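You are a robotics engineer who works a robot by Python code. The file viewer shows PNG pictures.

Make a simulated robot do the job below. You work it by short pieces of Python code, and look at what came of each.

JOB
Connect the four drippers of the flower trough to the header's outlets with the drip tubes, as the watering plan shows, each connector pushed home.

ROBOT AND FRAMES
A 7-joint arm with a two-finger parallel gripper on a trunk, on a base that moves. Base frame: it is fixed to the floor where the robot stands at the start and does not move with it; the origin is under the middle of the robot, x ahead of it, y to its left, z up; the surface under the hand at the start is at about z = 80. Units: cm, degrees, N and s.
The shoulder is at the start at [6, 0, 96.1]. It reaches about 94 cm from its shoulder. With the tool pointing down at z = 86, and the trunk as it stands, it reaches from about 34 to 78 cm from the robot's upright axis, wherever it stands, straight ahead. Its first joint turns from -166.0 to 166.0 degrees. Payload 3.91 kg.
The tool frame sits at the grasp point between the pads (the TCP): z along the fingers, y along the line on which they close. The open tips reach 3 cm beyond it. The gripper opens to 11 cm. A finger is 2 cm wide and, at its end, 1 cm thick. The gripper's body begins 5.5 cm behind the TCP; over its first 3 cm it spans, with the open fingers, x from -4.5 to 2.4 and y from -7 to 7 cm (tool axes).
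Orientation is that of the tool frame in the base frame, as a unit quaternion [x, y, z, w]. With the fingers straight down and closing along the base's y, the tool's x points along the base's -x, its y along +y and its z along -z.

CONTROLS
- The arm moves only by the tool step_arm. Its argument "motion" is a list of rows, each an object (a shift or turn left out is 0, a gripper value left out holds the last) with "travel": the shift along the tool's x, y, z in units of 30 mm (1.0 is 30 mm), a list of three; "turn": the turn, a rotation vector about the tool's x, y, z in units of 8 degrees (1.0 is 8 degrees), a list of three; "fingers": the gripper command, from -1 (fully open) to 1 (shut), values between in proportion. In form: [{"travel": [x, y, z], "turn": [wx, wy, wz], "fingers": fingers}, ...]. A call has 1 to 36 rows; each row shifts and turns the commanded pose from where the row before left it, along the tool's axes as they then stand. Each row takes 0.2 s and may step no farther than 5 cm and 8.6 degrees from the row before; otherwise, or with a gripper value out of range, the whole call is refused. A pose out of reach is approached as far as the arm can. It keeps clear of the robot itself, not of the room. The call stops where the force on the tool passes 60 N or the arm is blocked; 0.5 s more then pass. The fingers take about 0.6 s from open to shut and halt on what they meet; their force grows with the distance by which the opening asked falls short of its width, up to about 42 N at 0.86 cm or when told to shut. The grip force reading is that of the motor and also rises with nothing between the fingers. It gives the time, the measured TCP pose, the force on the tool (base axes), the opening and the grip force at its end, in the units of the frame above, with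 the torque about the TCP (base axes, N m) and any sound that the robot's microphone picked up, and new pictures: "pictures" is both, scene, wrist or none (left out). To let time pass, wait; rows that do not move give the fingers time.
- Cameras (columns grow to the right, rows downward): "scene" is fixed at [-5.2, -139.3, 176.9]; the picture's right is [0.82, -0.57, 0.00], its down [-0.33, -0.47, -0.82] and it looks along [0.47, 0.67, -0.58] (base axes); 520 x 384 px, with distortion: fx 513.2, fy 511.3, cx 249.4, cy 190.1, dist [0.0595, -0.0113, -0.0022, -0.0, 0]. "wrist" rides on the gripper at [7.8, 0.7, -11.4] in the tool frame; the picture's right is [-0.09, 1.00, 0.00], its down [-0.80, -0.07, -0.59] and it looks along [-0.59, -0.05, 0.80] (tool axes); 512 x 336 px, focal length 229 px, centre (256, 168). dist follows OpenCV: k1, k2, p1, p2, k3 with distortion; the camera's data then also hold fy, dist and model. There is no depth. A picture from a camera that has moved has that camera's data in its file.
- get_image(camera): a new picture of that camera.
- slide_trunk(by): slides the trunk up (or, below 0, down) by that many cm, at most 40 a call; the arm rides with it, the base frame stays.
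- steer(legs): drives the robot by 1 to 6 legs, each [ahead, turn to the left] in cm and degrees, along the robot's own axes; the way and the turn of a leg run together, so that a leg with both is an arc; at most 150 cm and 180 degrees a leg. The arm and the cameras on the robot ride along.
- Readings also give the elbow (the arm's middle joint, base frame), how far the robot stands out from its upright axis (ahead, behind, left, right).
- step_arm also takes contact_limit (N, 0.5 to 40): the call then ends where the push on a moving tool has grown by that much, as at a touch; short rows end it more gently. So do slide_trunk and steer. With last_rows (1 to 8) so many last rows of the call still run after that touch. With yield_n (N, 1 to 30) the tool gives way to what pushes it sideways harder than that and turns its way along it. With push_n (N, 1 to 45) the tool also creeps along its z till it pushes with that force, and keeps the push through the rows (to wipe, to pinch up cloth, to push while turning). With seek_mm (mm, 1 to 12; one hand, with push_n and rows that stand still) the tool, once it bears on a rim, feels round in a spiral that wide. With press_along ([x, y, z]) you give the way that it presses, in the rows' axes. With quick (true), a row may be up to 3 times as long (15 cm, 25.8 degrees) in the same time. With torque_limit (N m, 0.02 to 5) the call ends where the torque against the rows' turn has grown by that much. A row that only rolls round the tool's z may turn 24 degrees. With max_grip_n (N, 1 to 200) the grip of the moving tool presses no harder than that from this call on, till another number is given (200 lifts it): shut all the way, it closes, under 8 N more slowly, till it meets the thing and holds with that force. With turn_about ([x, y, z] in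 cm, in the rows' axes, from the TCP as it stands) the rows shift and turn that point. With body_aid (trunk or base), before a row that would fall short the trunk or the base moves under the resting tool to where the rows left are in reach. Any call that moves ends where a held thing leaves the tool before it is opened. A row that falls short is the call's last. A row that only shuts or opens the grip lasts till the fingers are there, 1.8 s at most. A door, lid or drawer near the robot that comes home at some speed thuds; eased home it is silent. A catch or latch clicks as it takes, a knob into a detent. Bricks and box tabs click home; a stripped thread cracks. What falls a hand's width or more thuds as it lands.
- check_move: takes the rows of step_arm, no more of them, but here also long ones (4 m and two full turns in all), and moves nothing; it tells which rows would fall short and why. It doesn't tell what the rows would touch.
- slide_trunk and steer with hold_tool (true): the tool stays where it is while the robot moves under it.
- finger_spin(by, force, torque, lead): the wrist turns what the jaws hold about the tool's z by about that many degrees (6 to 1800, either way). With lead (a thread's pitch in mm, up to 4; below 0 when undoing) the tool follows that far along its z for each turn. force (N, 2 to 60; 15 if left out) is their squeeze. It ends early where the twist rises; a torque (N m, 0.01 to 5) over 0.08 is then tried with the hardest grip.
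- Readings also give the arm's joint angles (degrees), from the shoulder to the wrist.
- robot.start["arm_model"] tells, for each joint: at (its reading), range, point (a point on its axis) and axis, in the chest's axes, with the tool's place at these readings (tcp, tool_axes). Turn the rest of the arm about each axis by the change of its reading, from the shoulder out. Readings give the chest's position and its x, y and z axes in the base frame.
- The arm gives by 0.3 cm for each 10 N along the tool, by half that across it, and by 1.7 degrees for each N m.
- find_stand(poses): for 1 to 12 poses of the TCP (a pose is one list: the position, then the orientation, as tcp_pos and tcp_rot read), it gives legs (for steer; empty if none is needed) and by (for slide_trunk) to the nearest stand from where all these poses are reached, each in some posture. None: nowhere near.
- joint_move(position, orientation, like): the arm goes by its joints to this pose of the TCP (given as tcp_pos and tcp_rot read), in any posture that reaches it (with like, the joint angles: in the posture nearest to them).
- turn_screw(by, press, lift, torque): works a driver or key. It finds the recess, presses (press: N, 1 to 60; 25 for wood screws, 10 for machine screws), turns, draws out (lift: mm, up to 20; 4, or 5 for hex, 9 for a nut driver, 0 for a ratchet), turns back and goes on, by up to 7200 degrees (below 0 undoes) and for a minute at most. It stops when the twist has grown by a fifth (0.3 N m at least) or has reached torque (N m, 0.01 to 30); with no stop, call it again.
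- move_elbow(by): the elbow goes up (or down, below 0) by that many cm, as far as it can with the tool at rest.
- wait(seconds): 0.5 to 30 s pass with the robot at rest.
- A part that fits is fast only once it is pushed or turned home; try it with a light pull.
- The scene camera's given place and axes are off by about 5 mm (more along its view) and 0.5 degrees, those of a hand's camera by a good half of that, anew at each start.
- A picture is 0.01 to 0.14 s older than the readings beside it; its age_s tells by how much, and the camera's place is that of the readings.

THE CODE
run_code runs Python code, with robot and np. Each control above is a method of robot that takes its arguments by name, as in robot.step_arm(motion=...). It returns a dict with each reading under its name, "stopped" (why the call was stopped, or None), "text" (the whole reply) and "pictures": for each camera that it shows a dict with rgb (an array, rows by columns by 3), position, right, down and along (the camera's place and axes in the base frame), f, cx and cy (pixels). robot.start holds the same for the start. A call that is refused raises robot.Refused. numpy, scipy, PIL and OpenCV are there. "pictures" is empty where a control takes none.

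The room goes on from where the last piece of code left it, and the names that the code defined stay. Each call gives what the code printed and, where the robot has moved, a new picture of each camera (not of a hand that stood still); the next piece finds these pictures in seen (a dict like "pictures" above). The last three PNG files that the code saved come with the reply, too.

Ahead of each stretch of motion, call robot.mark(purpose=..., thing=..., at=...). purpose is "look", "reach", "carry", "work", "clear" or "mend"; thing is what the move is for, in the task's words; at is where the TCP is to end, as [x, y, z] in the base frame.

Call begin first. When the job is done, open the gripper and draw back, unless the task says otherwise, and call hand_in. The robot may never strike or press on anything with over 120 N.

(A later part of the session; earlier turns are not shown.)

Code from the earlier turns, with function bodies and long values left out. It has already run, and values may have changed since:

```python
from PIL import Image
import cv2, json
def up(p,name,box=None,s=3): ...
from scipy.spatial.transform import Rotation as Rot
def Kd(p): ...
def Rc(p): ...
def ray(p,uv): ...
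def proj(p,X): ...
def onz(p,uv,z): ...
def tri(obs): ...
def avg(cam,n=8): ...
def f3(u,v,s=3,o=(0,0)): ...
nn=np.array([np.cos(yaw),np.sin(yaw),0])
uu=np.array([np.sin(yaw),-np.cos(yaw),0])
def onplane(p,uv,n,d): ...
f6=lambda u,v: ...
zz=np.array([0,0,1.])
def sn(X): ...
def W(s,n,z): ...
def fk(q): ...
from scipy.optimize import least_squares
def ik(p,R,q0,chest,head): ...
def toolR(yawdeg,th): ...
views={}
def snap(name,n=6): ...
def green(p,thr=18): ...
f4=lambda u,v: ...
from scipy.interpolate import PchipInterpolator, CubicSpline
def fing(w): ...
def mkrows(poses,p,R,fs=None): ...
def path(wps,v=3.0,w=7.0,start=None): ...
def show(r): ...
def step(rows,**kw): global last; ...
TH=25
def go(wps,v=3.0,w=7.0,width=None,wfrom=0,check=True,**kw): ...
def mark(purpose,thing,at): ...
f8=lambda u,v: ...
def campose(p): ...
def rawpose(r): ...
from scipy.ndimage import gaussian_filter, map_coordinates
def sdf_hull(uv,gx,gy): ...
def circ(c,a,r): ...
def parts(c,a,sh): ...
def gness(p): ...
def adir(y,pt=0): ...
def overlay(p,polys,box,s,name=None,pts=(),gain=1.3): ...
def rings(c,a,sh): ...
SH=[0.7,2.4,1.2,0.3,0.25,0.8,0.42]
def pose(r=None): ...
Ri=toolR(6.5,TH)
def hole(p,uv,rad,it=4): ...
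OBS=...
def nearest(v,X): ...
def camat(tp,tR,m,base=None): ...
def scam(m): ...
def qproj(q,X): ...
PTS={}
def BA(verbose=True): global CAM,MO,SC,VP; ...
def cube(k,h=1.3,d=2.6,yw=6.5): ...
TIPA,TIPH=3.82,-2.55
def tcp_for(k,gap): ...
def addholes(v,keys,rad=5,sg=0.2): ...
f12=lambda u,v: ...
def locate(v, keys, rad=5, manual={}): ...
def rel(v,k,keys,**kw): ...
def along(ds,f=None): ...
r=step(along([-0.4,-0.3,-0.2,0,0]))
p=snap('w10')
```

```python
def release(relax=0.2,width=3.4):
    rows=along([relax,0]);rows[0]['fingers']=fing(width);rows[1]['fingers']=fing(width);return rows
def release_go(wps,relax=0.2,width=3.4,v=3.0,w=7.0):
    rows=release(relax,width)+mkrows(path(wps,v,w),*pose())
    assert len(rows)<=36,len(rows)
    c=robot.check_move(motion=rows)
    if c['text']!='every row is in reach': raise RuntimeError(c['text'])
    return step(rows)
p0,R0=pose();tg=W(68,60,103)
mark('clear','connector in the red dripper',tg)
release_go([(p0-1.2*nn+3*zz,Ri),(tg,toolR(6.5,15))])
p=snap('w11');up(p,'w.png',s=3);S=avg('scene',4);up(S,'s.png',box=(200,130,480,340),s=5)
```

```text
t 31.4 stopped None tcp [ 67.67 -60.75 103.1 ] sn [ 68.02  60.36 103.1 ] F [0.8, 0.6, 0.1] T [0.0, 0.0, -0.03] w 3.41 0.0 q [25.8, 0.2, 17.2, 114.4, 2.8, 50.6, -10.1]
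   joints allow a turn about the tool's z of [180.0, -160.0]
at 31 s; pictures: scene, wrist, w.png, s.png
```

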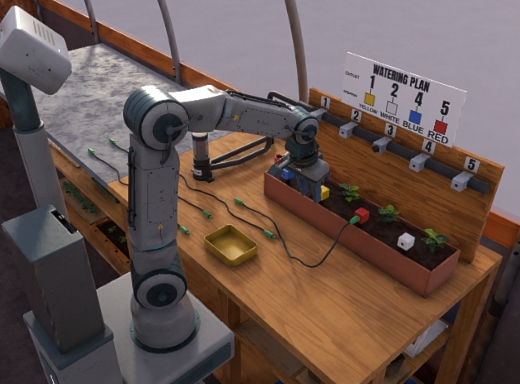

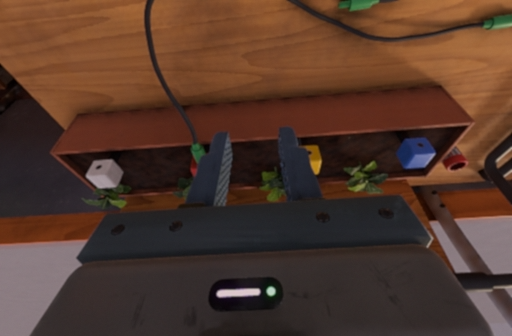

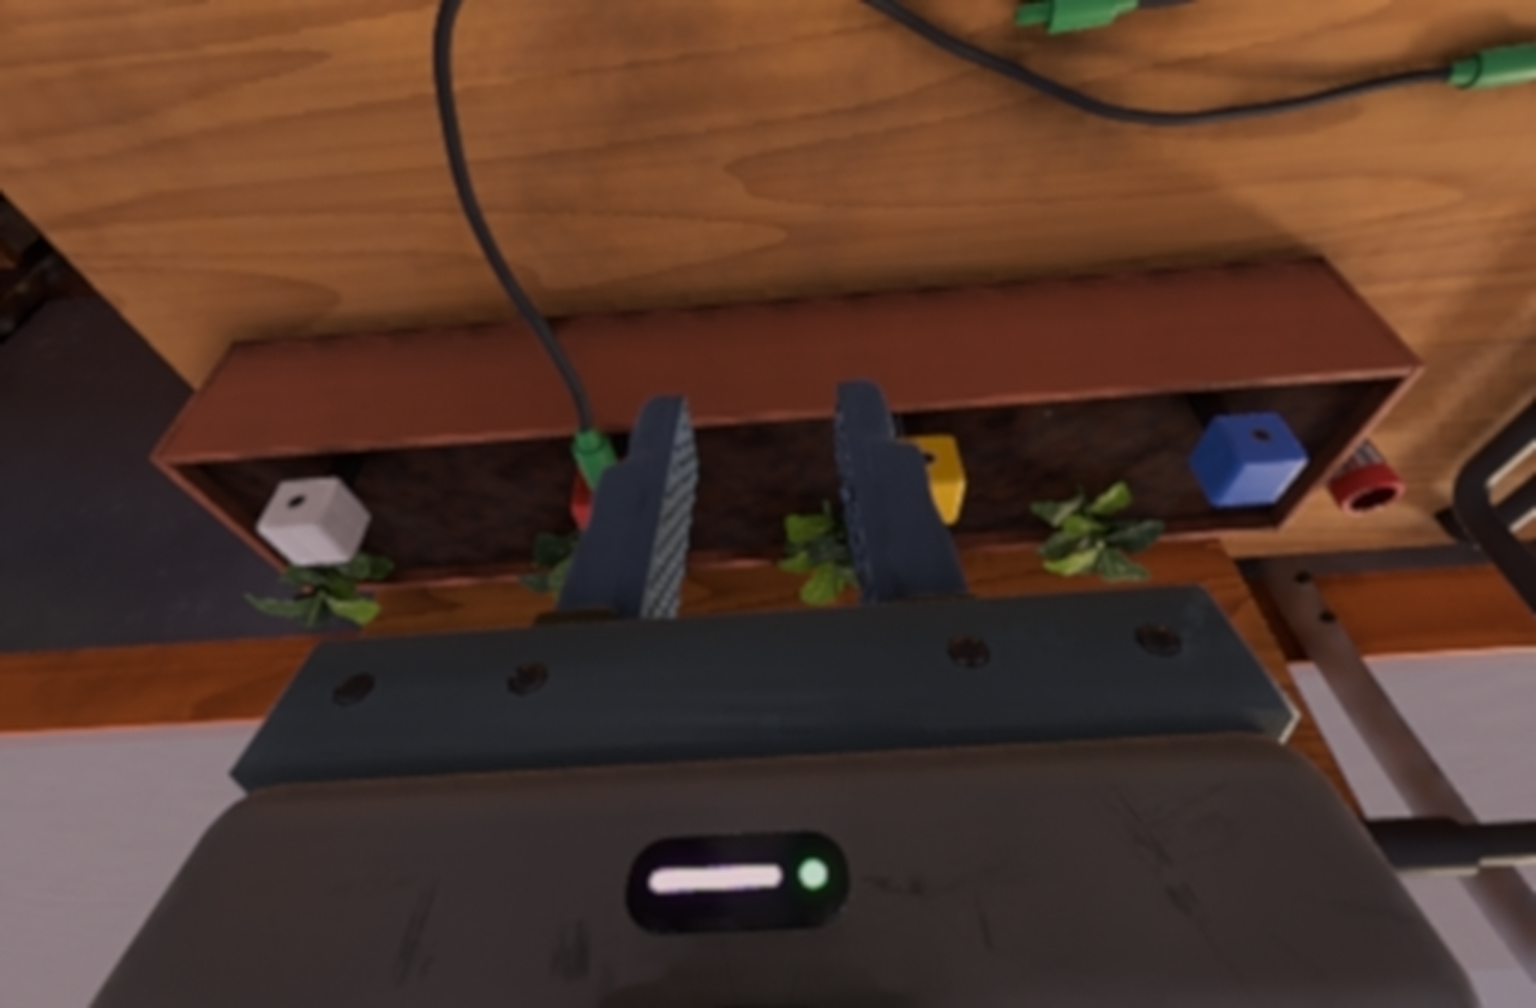

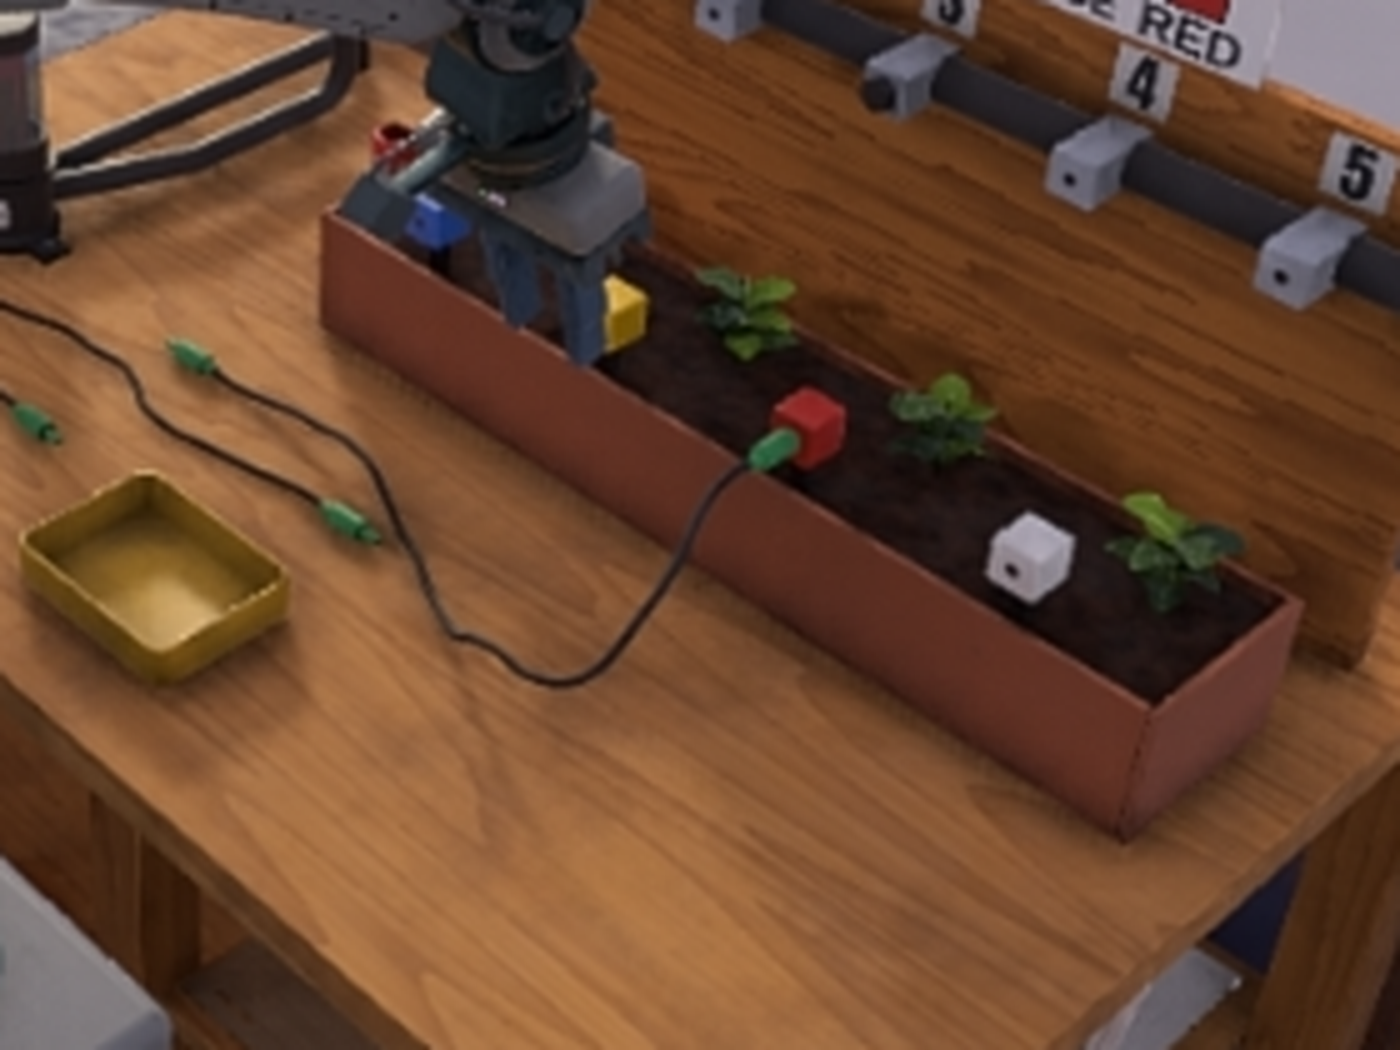

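```python
addholes('w11',['white','blue'],rad=4,sg=0.25);OBS+=[('w11','tBR',f3(233,345),.8),('w11','tBL',f3(1324,257),.8),('w11','tTR',f3(152,459),.8),('w11','tTL',f3(1424,367),.8)]
BA()
f5=lambda u,v:f3(u,v,5,(200,130))
def dense(P_,n=300):
    P_=np.array(P_,float);t=np.r_[0,np.cumsum(np.linalg.norm(np.diff(P_,axis=0),axis=1))];return CubicSpline(t,P_)(np.linspace(0,t[-1],n))
sc=dense([f5(*x) for x in [(750,463),(715,492),(692,535),(660,590),(610,660),(560,682),(520,670),(487,645),(452,632),(425,580),(400,530),(378,475),(340,438),(280,408),(217,375)]])
for x in [(585,425),(565,365),(520,297),(478,220),(452,140),(442,60),(449,2),(875,2),(950,45),(1020,75),(1100,107),(1170,118),(1300,100),(1450,73)]:
    res=[]
    for u in sc:
        X,e=tri([(CAM['w11'],f3(*x)),(CAM['S'],u)]);res.append((np.abs(e).sum(),X))
    e=np.array([r_[0] for r_ in res]);print(x,[(sn(res[i][1]).round(1),round(e[i],1)) for i in range(len(e)) if e[i]<2.5 and e[i]==e[max(0,i-10):i+10].min()])
for uv in (f4(918,185),f4(1210,160)): print([sn(onz(CAM['w1'],uv,z)) for z in (83,84)])
for uv in (f5(290,580),f5(147,472),f5(22,535),f5(160,652)): print([sn(onz(CAM['S'],uv,z)) for z in (83,84)])
print({k:sn(PTS[k]) for k in ('tBR','tTR','tBL','tTL')})
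L=dense([sn(onz(CAM['w1'],f4(*x),80.3)) for x in [(178,447),(230,446),(310,423),(440,408),(490,417),(570,441),(620,431),(670,411),(750,388),(840,380),(885,394),(930,411),(990,410),(1100,390),(1170,379),(1210,381)]]);print('len',np.linalg.norm(np.diff(L,axis=0),axis=1).sum())
```

```text
white [ 98.34 166.69] [ 1.71 -0.58]
blue [420.01 144.56] [-0.42 -0.52]
mount [ 0.46  0.11 -0.07  0.24 -0.19  0.01 -0.1 ] [0.08 0.05 0.09 0.15 0.11 0.1  0.25]
scene [ 0.22 -0.14 -0.09 -0.18  0.18 -0.13] cost 21.8
Dm [96.18 62.2  80.72] [0.06 0.16 0.11]
blue [47.89 71.7  92.41] [0.11 0.09 0.09]
o1 [ 44.57  86.39 104.83] [0.15 0.15 0.12]
o2 [ 56.55  86.33 104.83] [0.14 0.14 0.11]
o4 [ 80.58  86.23 104.83] [0.17 0.14 0.12]
o5 [ 92.59  86.17 104.83] [0.19 0.14 0.12]
red [75.86 71.55 92.41] [0.09 0.07 0.09]
white [89.84 71.49 92.42] [0.08 0.07 0.08]
yellow [61.89 71.64 92.41] [0.09 0.09 0.09]
(585, 425) [(array([75.7, 68.2, 92.4]), np.float64(0.2))]
(565, 365) [(array([75.8, 65.6, 91.8]), np.float64(0.2))]
(520, 297) [(array([76.7, 63. , 91.1]), np.float64(0.0))]
(478, 220) [(array([77.4, 60.5, 90.2]), np.float64(0.4))]
(452, 140) [(array([77.8, 58.5, 88.9]), np.float64(0.5))]
(442, 60) [(array([77.7, 56.7, 87.4]), np.float64(0.1))]
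(449, 2) [(array([77.1, 55.5, 86.4]), np.float64(0.0))]
(875, 2) [(array([63. , 58.7, 79.3]), np.float64(0.1))]
(950, 45) [(array([59.8, 60.4, 79.5]), np.float64(0.1))]
(1020, 75) [(array([56.9, 61.6, 80.1]), np.float64(0.1))]
(1100, 107) [(array([54. , 62.3, 82.2]), np.float64(0.3))]
(1170, 118) [(array([50.7, 63.2, 81.9]), np.float64(0.5))]
(1300, 100) [(array([44.8, 63.4, 80.8]), np.float64(0.3))]
(1450, 73) [(array([38.9, 63.1, 80.4]), np.float64(2.4))]
[array([58.37, 51.77, 83.  ]), array([58.81, 51.55, 84.  ])]
[array([45.83, 51.85, 83.  ]), array([46.55, 51.62, 84.  ])]
[array([58.8, 51.4, 83. ]), array([59.64, 50.63, 84.  ])]
[array([46.21, 51.54, 83.  ]), array([47.18, 50.77, 84.  ])]
[array([45.9 , 42.66, 83.  ]), array([46.88, 41.98, 84.  ])]
[array([58.5 , 42.32, 83.  ]), array([59.35, 41.65, 84.  ])]
{'tBR': array([98.66, 71.55, 80.23]), 'tTR': array([98.5 , 71.43, 89.03]), 'tBL': array([38.88, 72.02, 80.05]), 'tTL': array([39.28, 71.72, 88.99])}
len 57.4390379243484
at 31 s; pictures: none, as the robot has not moved
```

```python
from scipy.optimize import minimize
def rod(a,da,b,db,Lg,L=57.4,N=24,init=None):
    l=L/N;a,da,b,db=map(lambda x:np.array(x,float),(a,da,b,db))
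    t=np.linspace(0,1,N+1)[:,None];X0=(1-t)**3*a+3*t*(1-t)**2*(a+25*da)+3*t*t*(1-t)*(b+25*db)+t**3*b
    def E(x):
        X=np.vstack([a-l*da,a,x.reshape(-1,3),b,b-l*db]);g=np.zeros_like(X)
        k=X[2:]-2*X[1:-1]+X[:-2];wt=np.ones((len(k),1));wt[[0,-1]]=2;B=Lg**3/l**3
        e=0.5*B*(wt*k*k).sum();g[2:]+=B*wt*k;g[1:-1]-=2*B*wt*k;g[:-2]+=B*wt*k
        d=np.diff(X,axis=0);n=np.linalg.norm(d,axis=1,keepdims=True);e+=0.5*8000*((n-l)**2).sum();f=8000*(n-l)*d/n;g[1:]+=f;g[:-1]-=f
        e+=l*X[:,2].sum();g[:,2]+=l;pen=np.clip(80.3-X[:,2],0,None);e+=100*(pen**2).sum();g[:,2]-=200*pen
        return e,g[2:-2].ravel()
    s=minimize(E,X0[1:-1].ravel(),jac=True,method='L-BFGS-B',options={'maxiter':8000,'maxfun':20000,'ftol':1e-13});return np.vstack([a,s.x.reshape(-1,3),b])
rear=lambda k:sn(PTS[k])-[0,3.2,0];out=[0,-1,0]
for Lg in (11,14,18): print(Lg,rod(rear('red'),out,[39.5,63.1,80.7],[1,0,0],Lg)[:14:2].round(1).tolist())
for a,b in (('red','o5'),('white','o2'),('blue','o4'),('yellow','o1')): print(a,b,rod(rear(a),out,rear(b),out,14)[::3].round(0).tolist())
for s_ in (40,44): print('white free',rod(rear('white'),out,[s_+2,53,80.7],[1,0.1,0],14)[::3].round(0).tolist())
```

```text
11 [[75.9, 68.3, 92.4], [76.1, 63.7, 91.3], [76.3, 59.6, 88.8], [75.6, 56.0, 85.9], [73.4, 52.9, 83.0], [69.6, 51.0, 81.0], [64.9, 50.8, 80.3]]
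14 [[75.9, 68.3, 92.4], [76.1, 63.6, 91.7], [76.1, 59.3, 89.8], [75.3, 55.3, 87.2], [73.0, 52.2, 84.5], [69.3, 50.5, 82.1], [64.7, 50.5, 80.7]]
18 [[75.9, 68.3, 92.4], [76.0, 63.6, 91.9], [75.9, 59.1, 90.5], [74.8, 54.9, 88.3], [72.5, 51.8, 85.7], [68.9, 50.1, 83.2], [64.5, 50.2, 81.4]]
red o5 [[76.0, 68.0, 92.0], [77.0, 62.0, 90.0], [82.0, 58.0, 87.0], [88.0, 58.0, 85.0], [94.0, 62.0, 87.0], [96.0, 67.0, 92.0], [95.0, 71.0, 98.0], [93.0, 76.0, 102.0], [93.0, 83.0, 105.0]]
white o2 [[90.0, 68.0, 92.0], [87.0, 62.0, 91.0], [81.0, 59.0, 89.0], [74.0, 60.0, 89.0], [68.0, 63.0, 90.0], [63.0, 67.0, 94.0], [59.0, 71.0, 98.0], [57.0, 76.0, 103.0], [57.0, 83.0, 105.0]]
blue o4 [[48.0, 68.0, 92.0], [50.0, 62.0, 91.0], [57.0, 59.0, 89.0], [64.0, 60.0, 88.0], [70.0, 62.0, 90.0], [75.0, 66.0, 94.0], [78.0, 71.0, 98.0], [80.0, 76.0, 103.0], [81.0, 83.0, 105.0]]
yellow o1 [[62.0, 68.0, 92.0], [61.0, 62.0, 90.0], [56.0, 58.0, 87.0], [49.0, 58.0, 85.0], [44.0, 62.0, 87.0], [42.0, 67.0, 92.0], [42.0, 71.0, 98.0], [44.0, 77.0, 102.0], [45.0, 83.0, 105.0]]
white free [[90.0, 68.0, 92.0], [88.0, 62.0, 90.0], [83.0, 58.0, 87.0], [77.0, 56.0, 83.0], [71.0, 54.0, 81.0], [64.0, 54.0, 80.0], [56.0, 54.0, 80.0], [49.0, 53.0, 80.0], [42.0, 53.0, 81.0]]
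white free [[90.0, 68.0, 92.0], [89.0, 62.0, 90.0], [86.0, 56.0, 87.0], [81.0, 53.0, 83.0], [75.0, 51.0, 81.0], [67.0, 51.0, 80.0], [60.0, 52.0, 80.0], [53.0, 53.0, 80.0], [46.0, 53.0, 81.0]]
at 31 s; pictures: none, as the robot has not moved
```

```python
def rod2(X0,a,da,b,db,tw0,Lg=14,C=0.8,L=57.4,roll=0):
    N=len(X0)-1;l=L/N;a,da,b,db=map(lambda x:np.array(x,float),(a,da,b,db));B=Lg**3/l**3
    def twist(t):
        u=np.array([0,0,1.])
        for i in range(len(t)-1): u=u-(u@t[i+1])/(1+t[i]@t[i+1])*(t[i]+t[i+1])
        th=np.arctan2(np.cross(u,[0,0,1])@t[-1],u[2])+roll;return tw0+(th-tw0+np.pi)%(2*np.pi)-np.pi
    def E(x,ret=False):
        X=np.vstack([a-l*da,a,x.reshape(-1,3),b,b-l*db]);g=np.zeros_like(X)
        k=X[2:]-2*X[1:-1]+X[:-2];wt=np.ones((len(k),1));wt[[0,-1]]=2
        e=0.5*B*(wt*k*k).sum();g[2:]+=B*wt*k;g[1:-1]-=2*B*wt*k;g[:-2]+=B*wt*k
        d=np.diff(X,axis=0);n=np.linalg.norm(d,axis=1,keepdims=True);e+=0.5*3000*((n-l)**2).sum();f=3000*(n-l)*d/n;g[1:]+=f;g[:-1]-=f
        t=d/n;th=twist(t)
        if ret: return th
        kb=2*np.cross(t[:-1],t[1:])/(1+(t[:-1]*t[1:]).sum(1,keepdims=True));m=C*Lg**3/L*th;e+=0.5*m*th
        g0=m*kb/(2*n[:-1]);g1=m*kb/(2*n[1:]);g[:-2]-=g0;g[1:-1]+=g0-g1;g[2:]+=g1
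        e+=l*X[:,2].sum();g[:,2]+=l;pen=np.clip(80.3-X[:,2],0,None);e+=100*(pen**2).sum();g[:,2]-=200*pen
        return e,g[2:-2].ravel()
    s=minimize(E,X0[1:-1].ravel(),jac=True,method='L-BFGS-B',options={'maxiter':1200,'ftol':1e-12});return np.vstack([a,s.x.reshape(-1,3),b]),E(s.x,True)
for C_ in (0.4,0.8,2):
    X=rod(rear('red'),out,[50,62,98],out,14);tw=0
    for b in ([50,62,98],[58,62,103],[66,64,106],[74,67,107],[82,71,107],[88,76,106],rear('o5')):
        X=X+np.linspace(0,1,len(X))[:,None]*(np.array(b)-X[-1]);X,tw=rod2(X,rear('red'),out,b,out,tw,C=C_)
    print(C_,round(np.degrees(tw)),X[::3].round(0).tolist())
print('filter top',sn(onplane(CAM['S'],f3(599,400),uu,17.3)),'feet',sn(onz(CAM['w0'],f3(826,514),80.5)),sn(onz(CAM['w0'],f3(925,497),80.5)))
```

```text
0.4 -330 [[76.0, 68.0, 92.0], [77.0, 62.0, 91.0], [82.0, 57.0, 88.0], [89.0, 56.0, 88.0], [94.0, 59.0, 91.0], [96.0, 64.0, 96.0], [95.0, 70.0, 100.0], [94.0, 76.0, 103.0], [93.0, 83.0, 105.0]]
0.8 -309 [[76.0, 68.0, 92.0], [78.0, 62.0, 91.0], [82.0, 57.0, 90.0], [89.0, 55.0, 91.0], [94.0, 57.0, 95.0], [95.0, 63.0, 99.0], [95.0, 69.0, 102.0], [93.0, 76.0, 104.0], [93.0, 83.0, 105.0]]
2 59 [[76.0, 68.0, 92.0], [74.0, 62.0, 90.0], [68.0, 63.0, 87.0], [67.0, 69.0, 87.0], [72.0, 73.0, 91.0], [78.0, 75.0, 95.0], [84.0, 75.0, 99.0], [89.0, 77.0, 103.0], [93.0, 83.0, 105.0]]
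filter top [17.3  63.45 96.95] feet [20.72 63.99 80.5 ] [12.25 63.87 80.5 ]
at 31 s; pictures: none, as the robot has not moved
```

```python
def fitcon(q,c0,yaw0,z=80.73,name=None,s=10):
    c0=np.array([c0[0],c0[1],z]);uv=np.vstack([proj(q,x) for x in parts(c0,adir(yaw0),SH)])
    lo=np.maximum(uv.min(0)-14,0).astype(int);hi=np.minimum(uv.max(0)+14,q['rgb'].shape[1::-1]).astype(int)
    a=np.asarray(q['rgb'],float)[lo[1]:hi[1],lo[0]:hi[0]];g=(a[...,1]-a[...,0])/(a.sum(2)+20)
    bg=np.median(g);fg=np.percentile(g[g>0.06],60);m=np.clip((g-bg)/(fg-bg),0,1)*(cv2.dilate((g>0.07).astype(np.uint8),np.ones((3,3)))>0)
    gy,gx=np.mgrid[lo[1]:hi[1],lo[0]:hi[0]];x=np.zeros(3)
    for b in (4,1.5,0.5):
        mb=gaussian_filter(m,b)
        def res(x):
            d=np.min([sdf_hull(proj(q,X),gx,gy) for X in parts(c0+[x[0],x[1],0],adir(yaw0+10*x[2]),SH)],0)
            return (gaussian_filter(1/(1+np.exp(np.clip(d/0.55,-30,30))),b)-mb).ravel()
        x=least_squares(lambda y:res(y-10),x+10,diff_step=1e-3).x-10
    c=c0+[x[0],x[1],0];yw=yaw0+10*x[2]
    if name: overlay(q,rings(c,adir(yw),SH),(lo[0],lo[1],hi[0],hi[1]),s,name)
    return c,yw
def cam(v): return camat(*views[v]['tcp'],MO,views[v])
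for v in ('w1','w2','w3'):
    c,yw=fitcon(CAM[v],PTS['Dm'],-86);print(v,sn(c),yw)
c,yw=fitcon(CAM['w11'],W(37.8,63.2,80.7),96);print(sn(c),yw)
Sq=dict(CAM['S']);Sq['rgb']=S['rgb'];print([sn(x) if np.ndim(x) else x for x in fitcon(Sq,c,yw)])
assert abs(yw-96)<10
def grasp_pose(c,yw): 
    g=c-0.2*adir(yw);g[2]=83.3;return g,toolR(yw,TH)
g,Rg=grasp_pose(c,yw);pre=g+3.5*zz
mark('reach','other connector of the red dripper\'s tube',g)
go([(W(46,60.5,98),toolR(75,22)),(pre+3*zz-0.4*nn+0.5*uu,Rg),(pre,Rg)])
p=snap('w12');c,yw=fitcon(cam('w12'),c,yw,name='o.png');print(sn(c),yw)
```

```text
w1 [96.21 62.2  80.73] -84.12957587239934
w2 [96.33 62.16 80.73] -85.15696968509195
w3 [96.43 62.17 80.73] -85.65972077975226
[37.91 62.85 80.73] 103.35853302627353
[array([38.03, 62.71, 80.73]), np.float64(92.11685742304905)]
t 34.8 stopped None tcp [ 66.6  -30.91  86.95] sn [38.25 62.67 86.95] F [-0.2, -0.4, -0.2] T [0.0, -0.01, 0.02] w 3.41 0.0 q [9.5, 32.8, 37.1, 107.7, 8.0, 38.8, -80.8]
   joints allow a turn about the tool's z of [290.0, -150.0]
  err [-0.22 -0.1   0.18] [-0.2   0.28  0.02] 15 rows
[37.9  62.97 80.73] 99.10555030545387
at 35 s; pictures: scene, wrist, o.png
```

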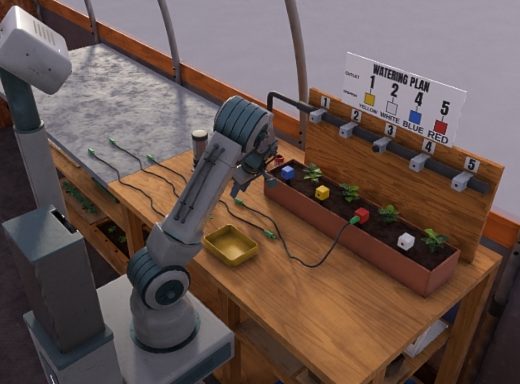

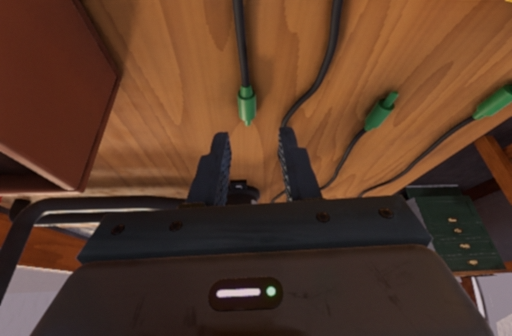

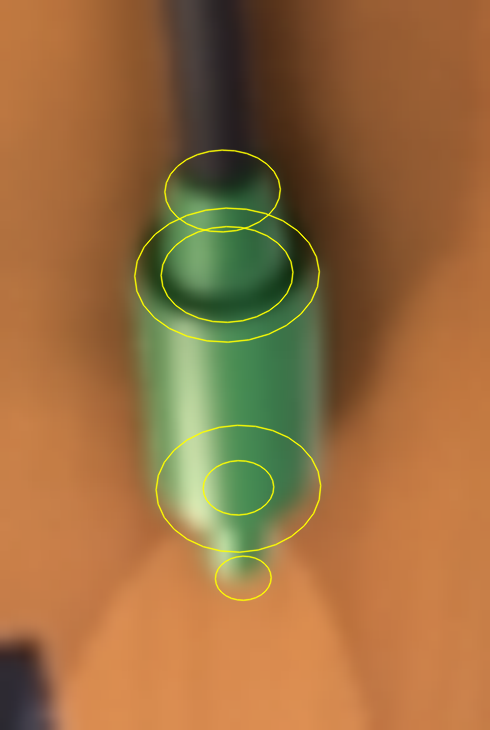

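```python
def grip(c,yw,name):
    g,Rg=grasp_pose(c-0.19*adir(yw),yw);ps=path([(g,Rg)],v=1.1);n=len(ps)
    rows=mkrows(ps+[ps[-1]]*2,*pose(),[None]*n+[1.0,1.0]);step(rows)
    p=snap(name);q=cam(name);tp,tR=p['tcp'];print('at',sn(tp),'wanted',sn(g))
    a=tR@Ri.T@nn;cc=tp+tR@Ri.T@((TIPA-3.6)*nn+TIPH*zz+0.04*uu)
    Image.fromarray(np.hstack([overlay(q,rings(cc,a,SH),(226,115,286,175),12,gain=1.8),overlay(q,[],(226,115,286,175),12,gain=1.8)])).save('o.png')
grip(c,99.8,'w13')
```

```text
t 36.7 stopped None tcp [ 66.99 -30.75  83.26] sn [38.14 63.08 83.26] F [-0.3, -0.4, -0.2] T [-0.03, 0.0, -0.02] w 1.27 42.3 q [8.2, 36.3, 35.2, 109.4, 7.7, 32.1, -79.3]
   mean force [-0.18, -0.01, 0.56]
   joints allow a turn about the tool's z of [290.0, -150.0]
at [38.13 63.07 83.29] wanted [38.29 63.   83.3 ]
at 37 s; pictures: scene, wrist, o.png
```

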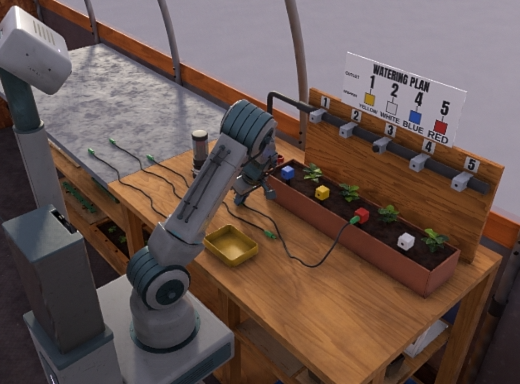

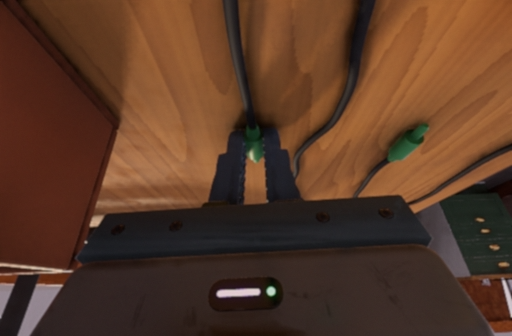

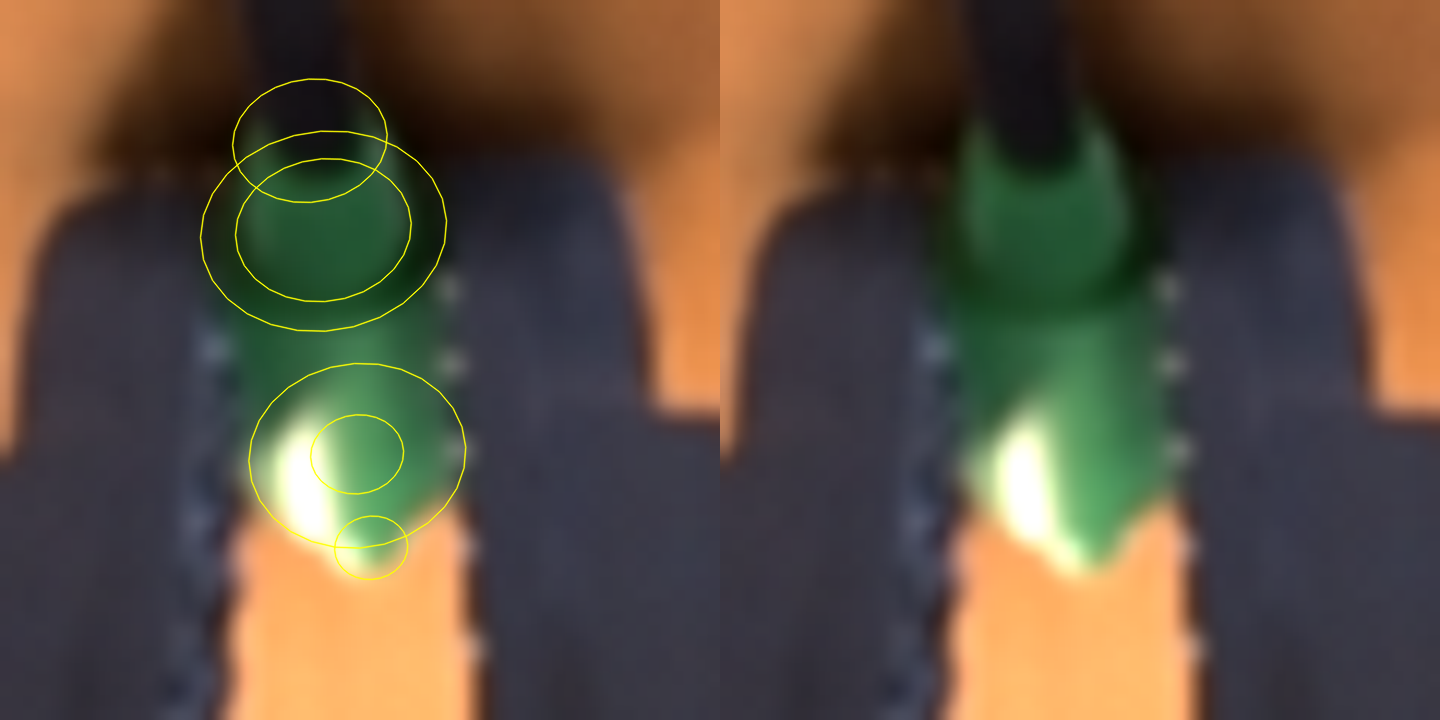

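```python
mark('carry','connector to outlet 5',tcp_for('o5',1.7))
go([(W(39.5,62,91),toolR(95,TH)),(W(52,63,104),toolR(50,TH)),(W(73,67,112),toolR(15,TH)),(W(86.3,76,109),Ri)],v=3)
p=snap('w14');up(p,'w.png',s=3);S=avg('scene',4);up(S,'s.png',box=(240,90,520,300),s=5)
```

```text
t 41.9 stopped None tcp [ 85.07 -77.29 108.99] sn [ 86.42  75.77 108.99] F [-0.3, 1.0, 0.1] T [0.03, -0.04, -0.01] w 1.27 42.1 q [32.3, 25.1, 9.5, 73.6, 7.0, 58.8, -26.9]
   joints allow a turn about the tool's z of [210.0, -180.0]
  err [-0.16 -0.11  0.  ] [-0.08  0.04  0.06] 23 rows
at 42 s; pictures: scene, wrist, w.png, s.png
```

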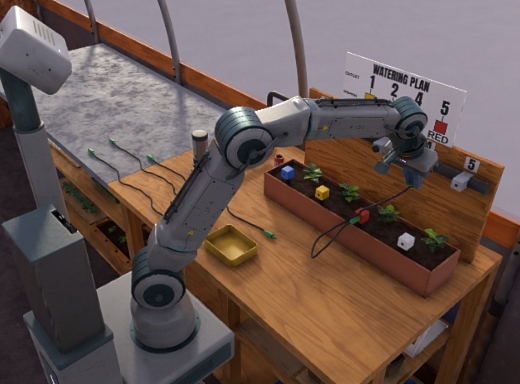

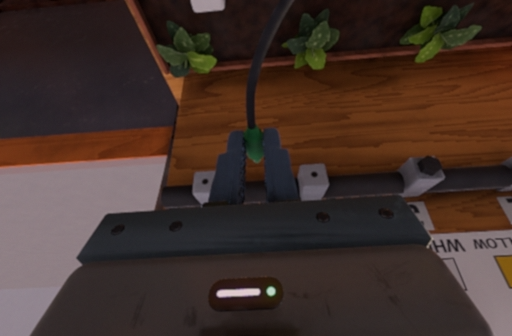

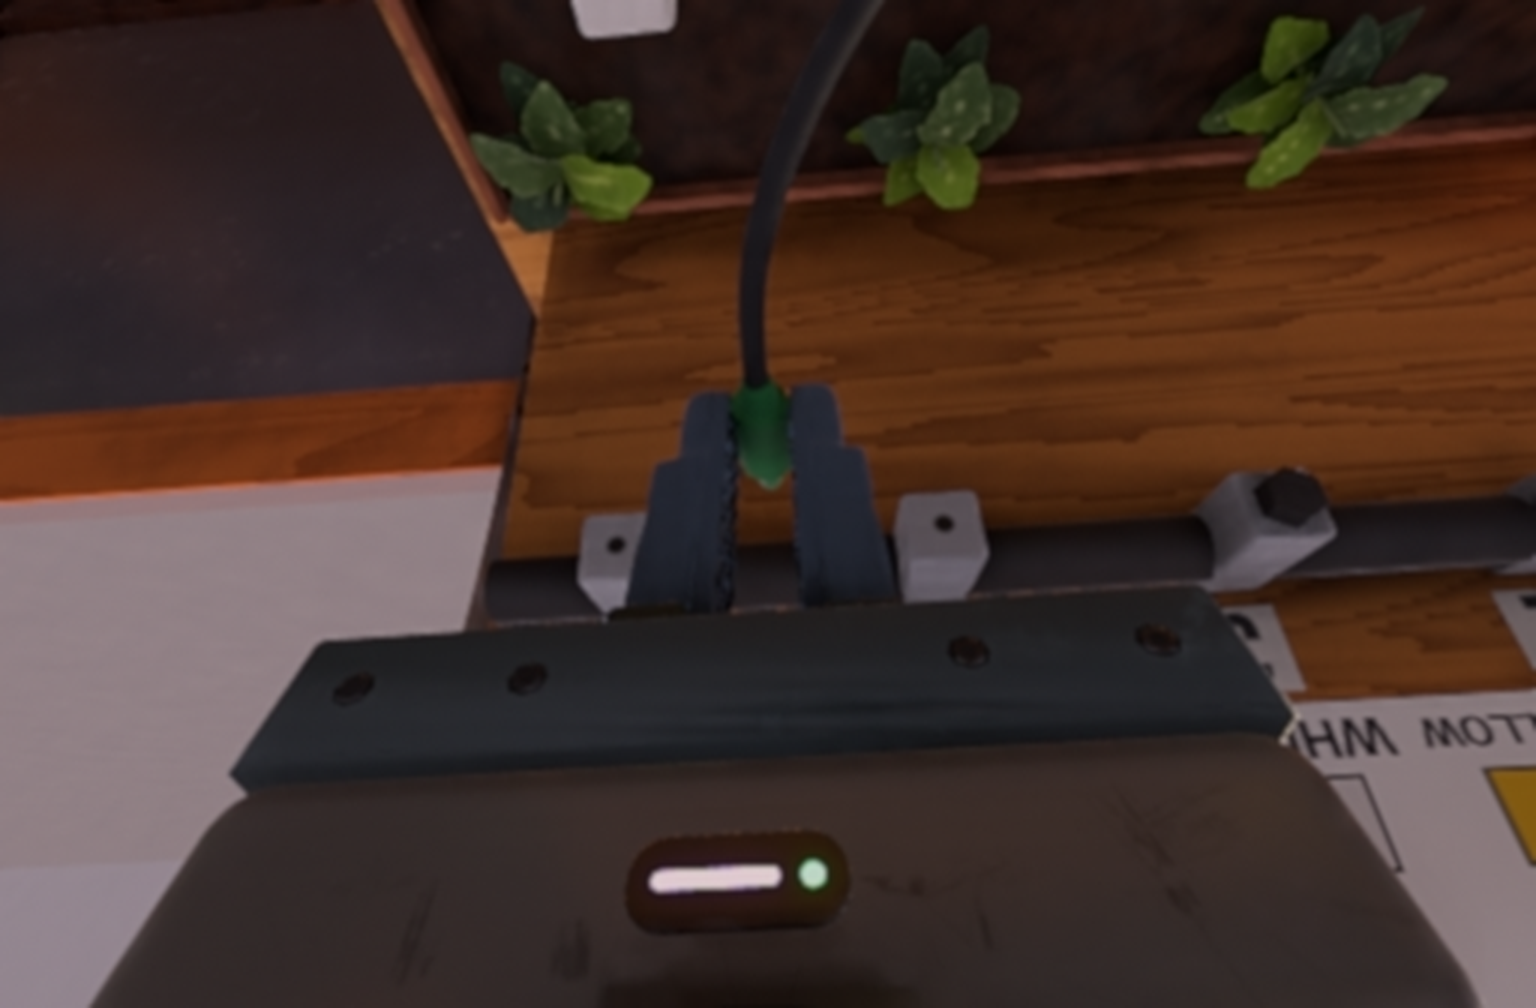

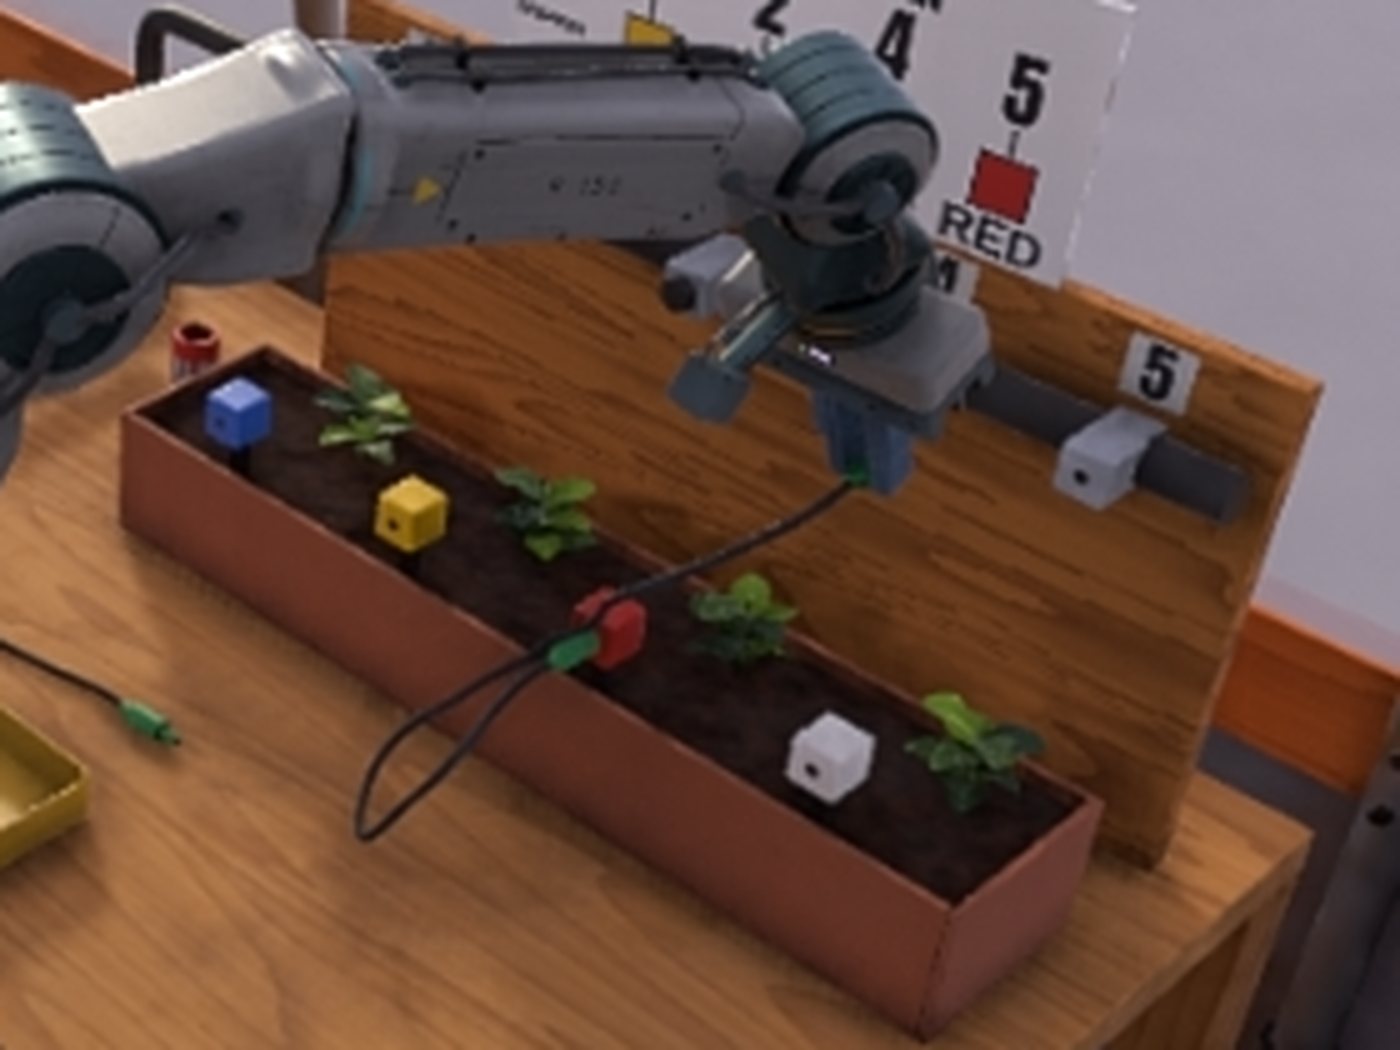

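```python
p=views['w14']
for k,uv in {'o5':f3(616,544),'o4':f3(945,523)}.items():
    u=hole(p,uv,4.5);print(k,u,u-proj(cam('w14'),PTS[k]));OBS.append(('w14',k,u,0.2))
BA()
overlay(CAM['w14'],cube('o4',d=3)+cube('o5',d=3),(180,150,350,210),8,'w.png')
def preview(v,k,name='o.png'):
    q=cam(v);tp,tR=views[v]['tcp'];cc=tp+(TIPA-3.6)*nn+TIPH*zz+0.04*uu
    Image.fromarray(np.hstack([overlay(q,cube(k,d=3)+rings(cc,nn,SH),(226,115,286,205),12,gain=1.8),overlay(q,[],(226,115,286,205),12,gain=1.8)])).save(name)
tg=tcp_for('o5',1.7)
go([(tg,Ri)],v=2)
p=snap('w15');preview('w15','o5')
```

```text
o5 [204.96 181.23] [-0.25  0.39]
o4 [314.25 174.08] [0.54 0.31]
mount [ 0.48  0.1  -0.06  0.27 -0.21 -0.01 -0.11] [0.08 0.05 0.09 0.14 0.11 0.09 0.25]
scene [ 0.2  -0.08 -0.06 -0.21  0.18 -0.12] cost 22.3
Dm [96.17 62.2  80.72] [0.06 0.16 0.11]
blue [47.88 71.7  92.43] [0.11 0.09 0.08]
o1 [ 44.57  86.34 104.88] [0.14 0.11 0.1 ]
o2 [ 56.56  86.28 104.87] [0.13 0.1  0.1 ]
o4 [ 80.58  86.15 104.88] [0.12 0.09 0.1 ]
o5 [ 92.6   86.09 104.88] [0.13 0.08 0.1 ]
red [75.85 71.54 92.43] [0.08 0.06 0.08]
white [89.82 71.47 92.43] [0.08 0.07 0.08]
yellow [61.87 71.63 92.43] [0.09 0.08 0.09]
t 43.8 stopped None tcp [ 90.55 -82.84 107.18] sn [ 92.56  80.59 107.18] F [0.6, 0.6, -0.4] T [0.05, -0.04, -0.03] w 1.27 41.8 q [33.4, 38.4, 8.7, 54.4, 6.4, 65.3, -29.2]
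   joints allow a turn about the tool's z of [220.0, -160.0]
  err [ 0.05  0.1  -0.16] [-0.05 -0.05  0.08] 5 rows
at 44 s; pictures: scene, wrist, w.png, o.png
```

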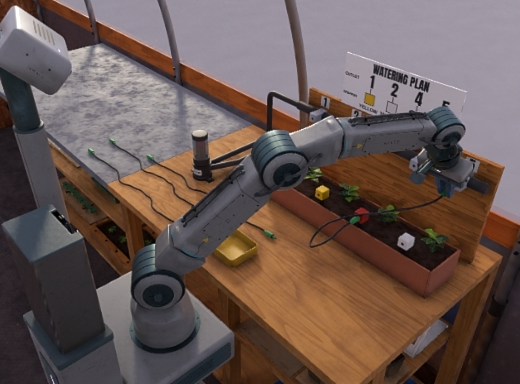

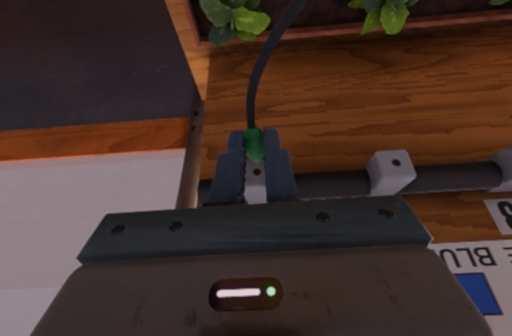

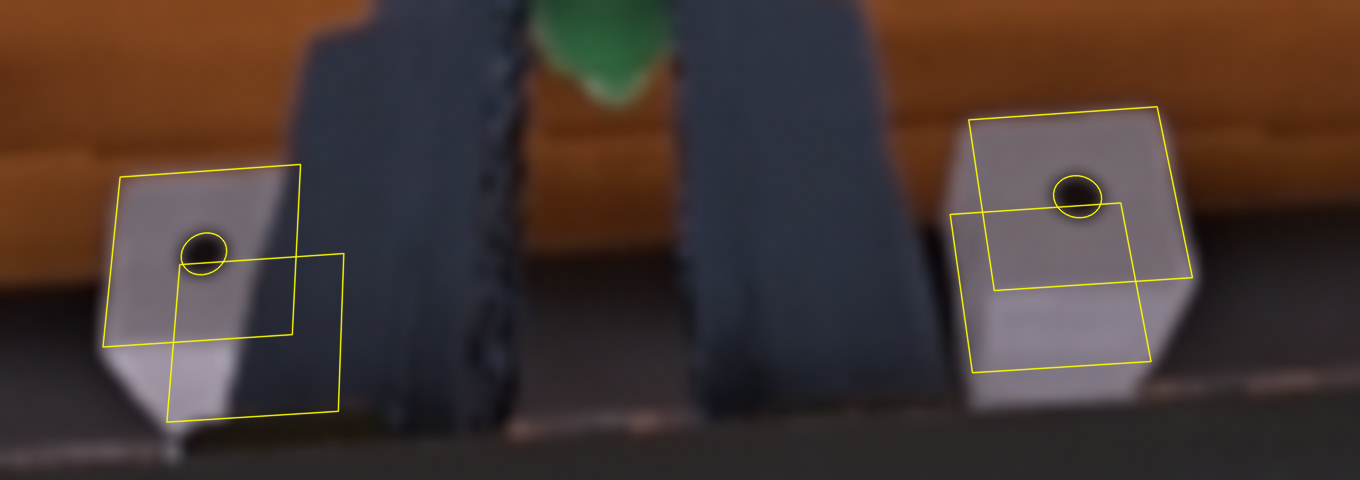

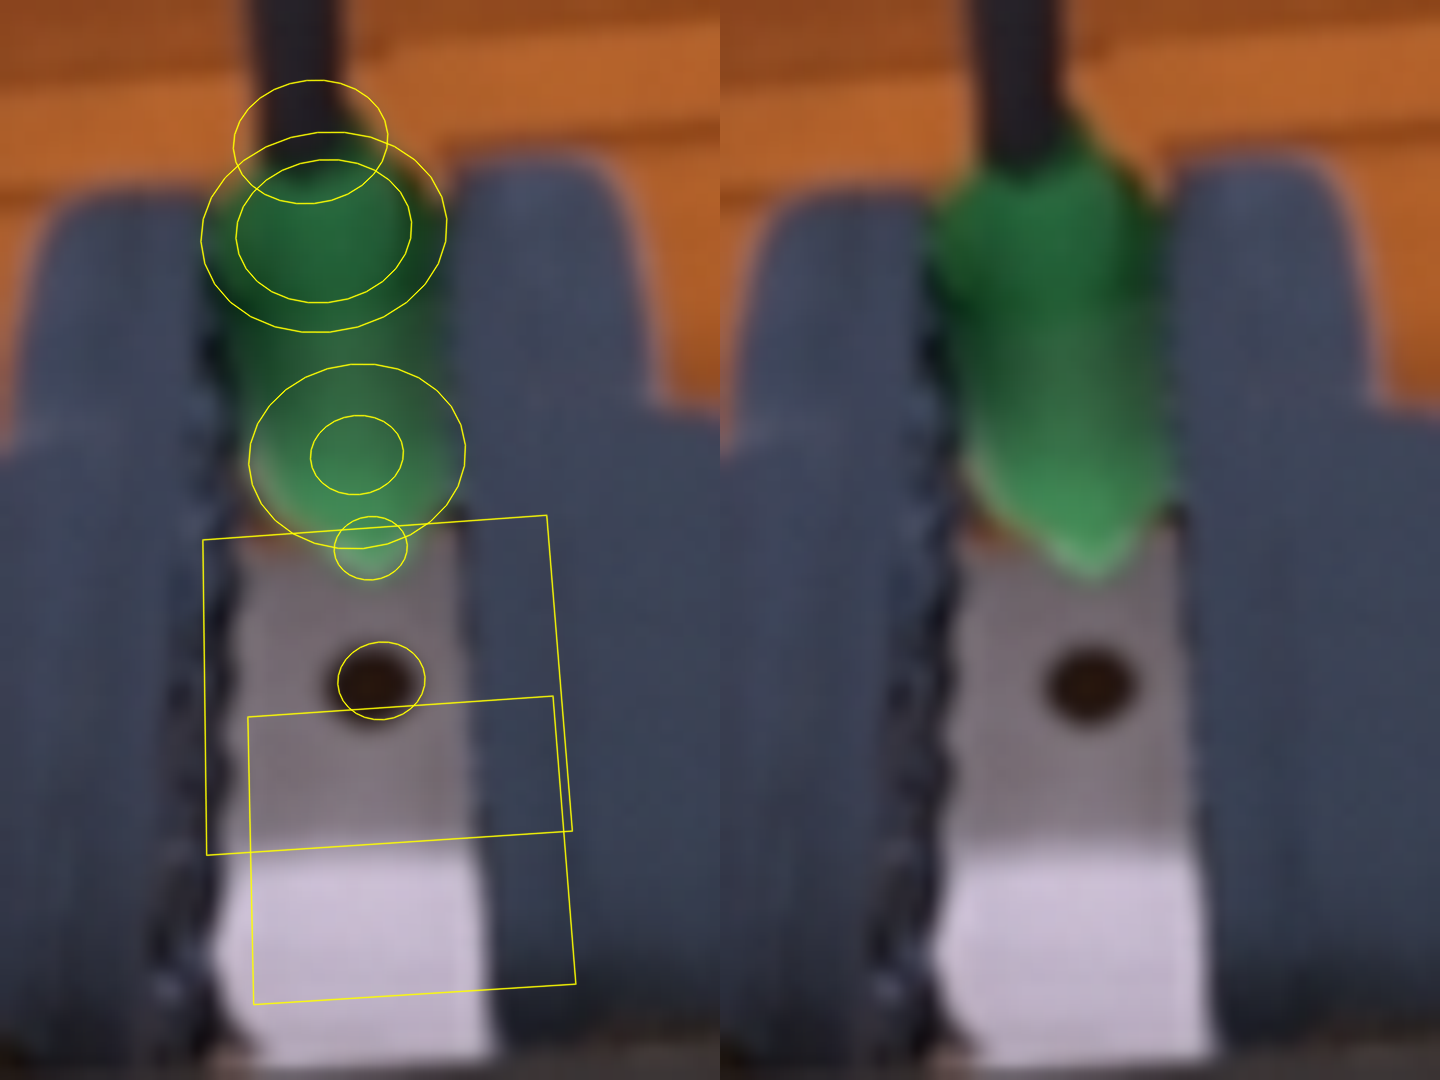

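```python
def insert(v,k,others,dtip=(0.04,0,0),thing=''):
    addholes(v,[k]+others);BA(False)
    tp,tR=VP[v];d=PTS[k]-(tp+TIPA*nn+TIPH*zz+W(*dtip));print('hole - tip',sn(d))
    assert abs(d@uu)<0.45 and abs(d[2])<0.45
    p0,R0=pose();face=p0+d
    ps=[(face-1.1*nn,R0),(face-0.6*nn,R0)]+[(face+x*nn,R0) for x in (-0.25,0.0,0.25,0.5,0.75)]
    mark('work',thing,face+1.4*nn)
    r=step(mkrows(ps,p0,R0),contact_limit=8);print('depth',sn(pose()[0]-face))
    if r['stopped']: return False
    r=step(along([0.25,0.25,0.25,0.2,0.2,0.2]),contact_limit=16);print('depth',sn(pose()[0]-face))
    return r.get('heard')
ok=insert('w15','o5',['o4'],dtip=(0.04,0,-0.03),thing='connector into outlet 5');print(ok)
p=snap('w16');rel('w16','o5',['o4']);preview('w16','o5')
```

```text
o5 [256.4  171.66] [-0.89  0.44]
o4 [395.79 162.45] [-1.77  0.6 ]
hole - tip [0.13 1.74 0.19]
t 46.6 stopped stopped in row 7: the force on the tool changed by as much as was asked; the commanded pose now lies on the row's line, as far along as the tool got tcp [ 92.91 -82.66 107.55] sn [ 92.65  82.96 107.55] F [-0.2, -0.1, -0.6] T [-0.01, 0.05, -0.01] w 1.27 41.9 q [31.5, 43.8, 8.2, 44.1, 5.5, 70.2, -27.7]
   joints allow a turn about the tool's z of [210.0, -160.0]
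   stopped in row 7 the force on the tool changed by as much as was asked; the commanded pose now lies on the row's line, as far along as the tool got
depth [-0.03  0.54  0.12]
False
w16 tip - hole [-0.02  0.59  0.14] vs reading [-0.02  0.59  0.14]
at 47 s; pictures: scene, wrist, o.png
```

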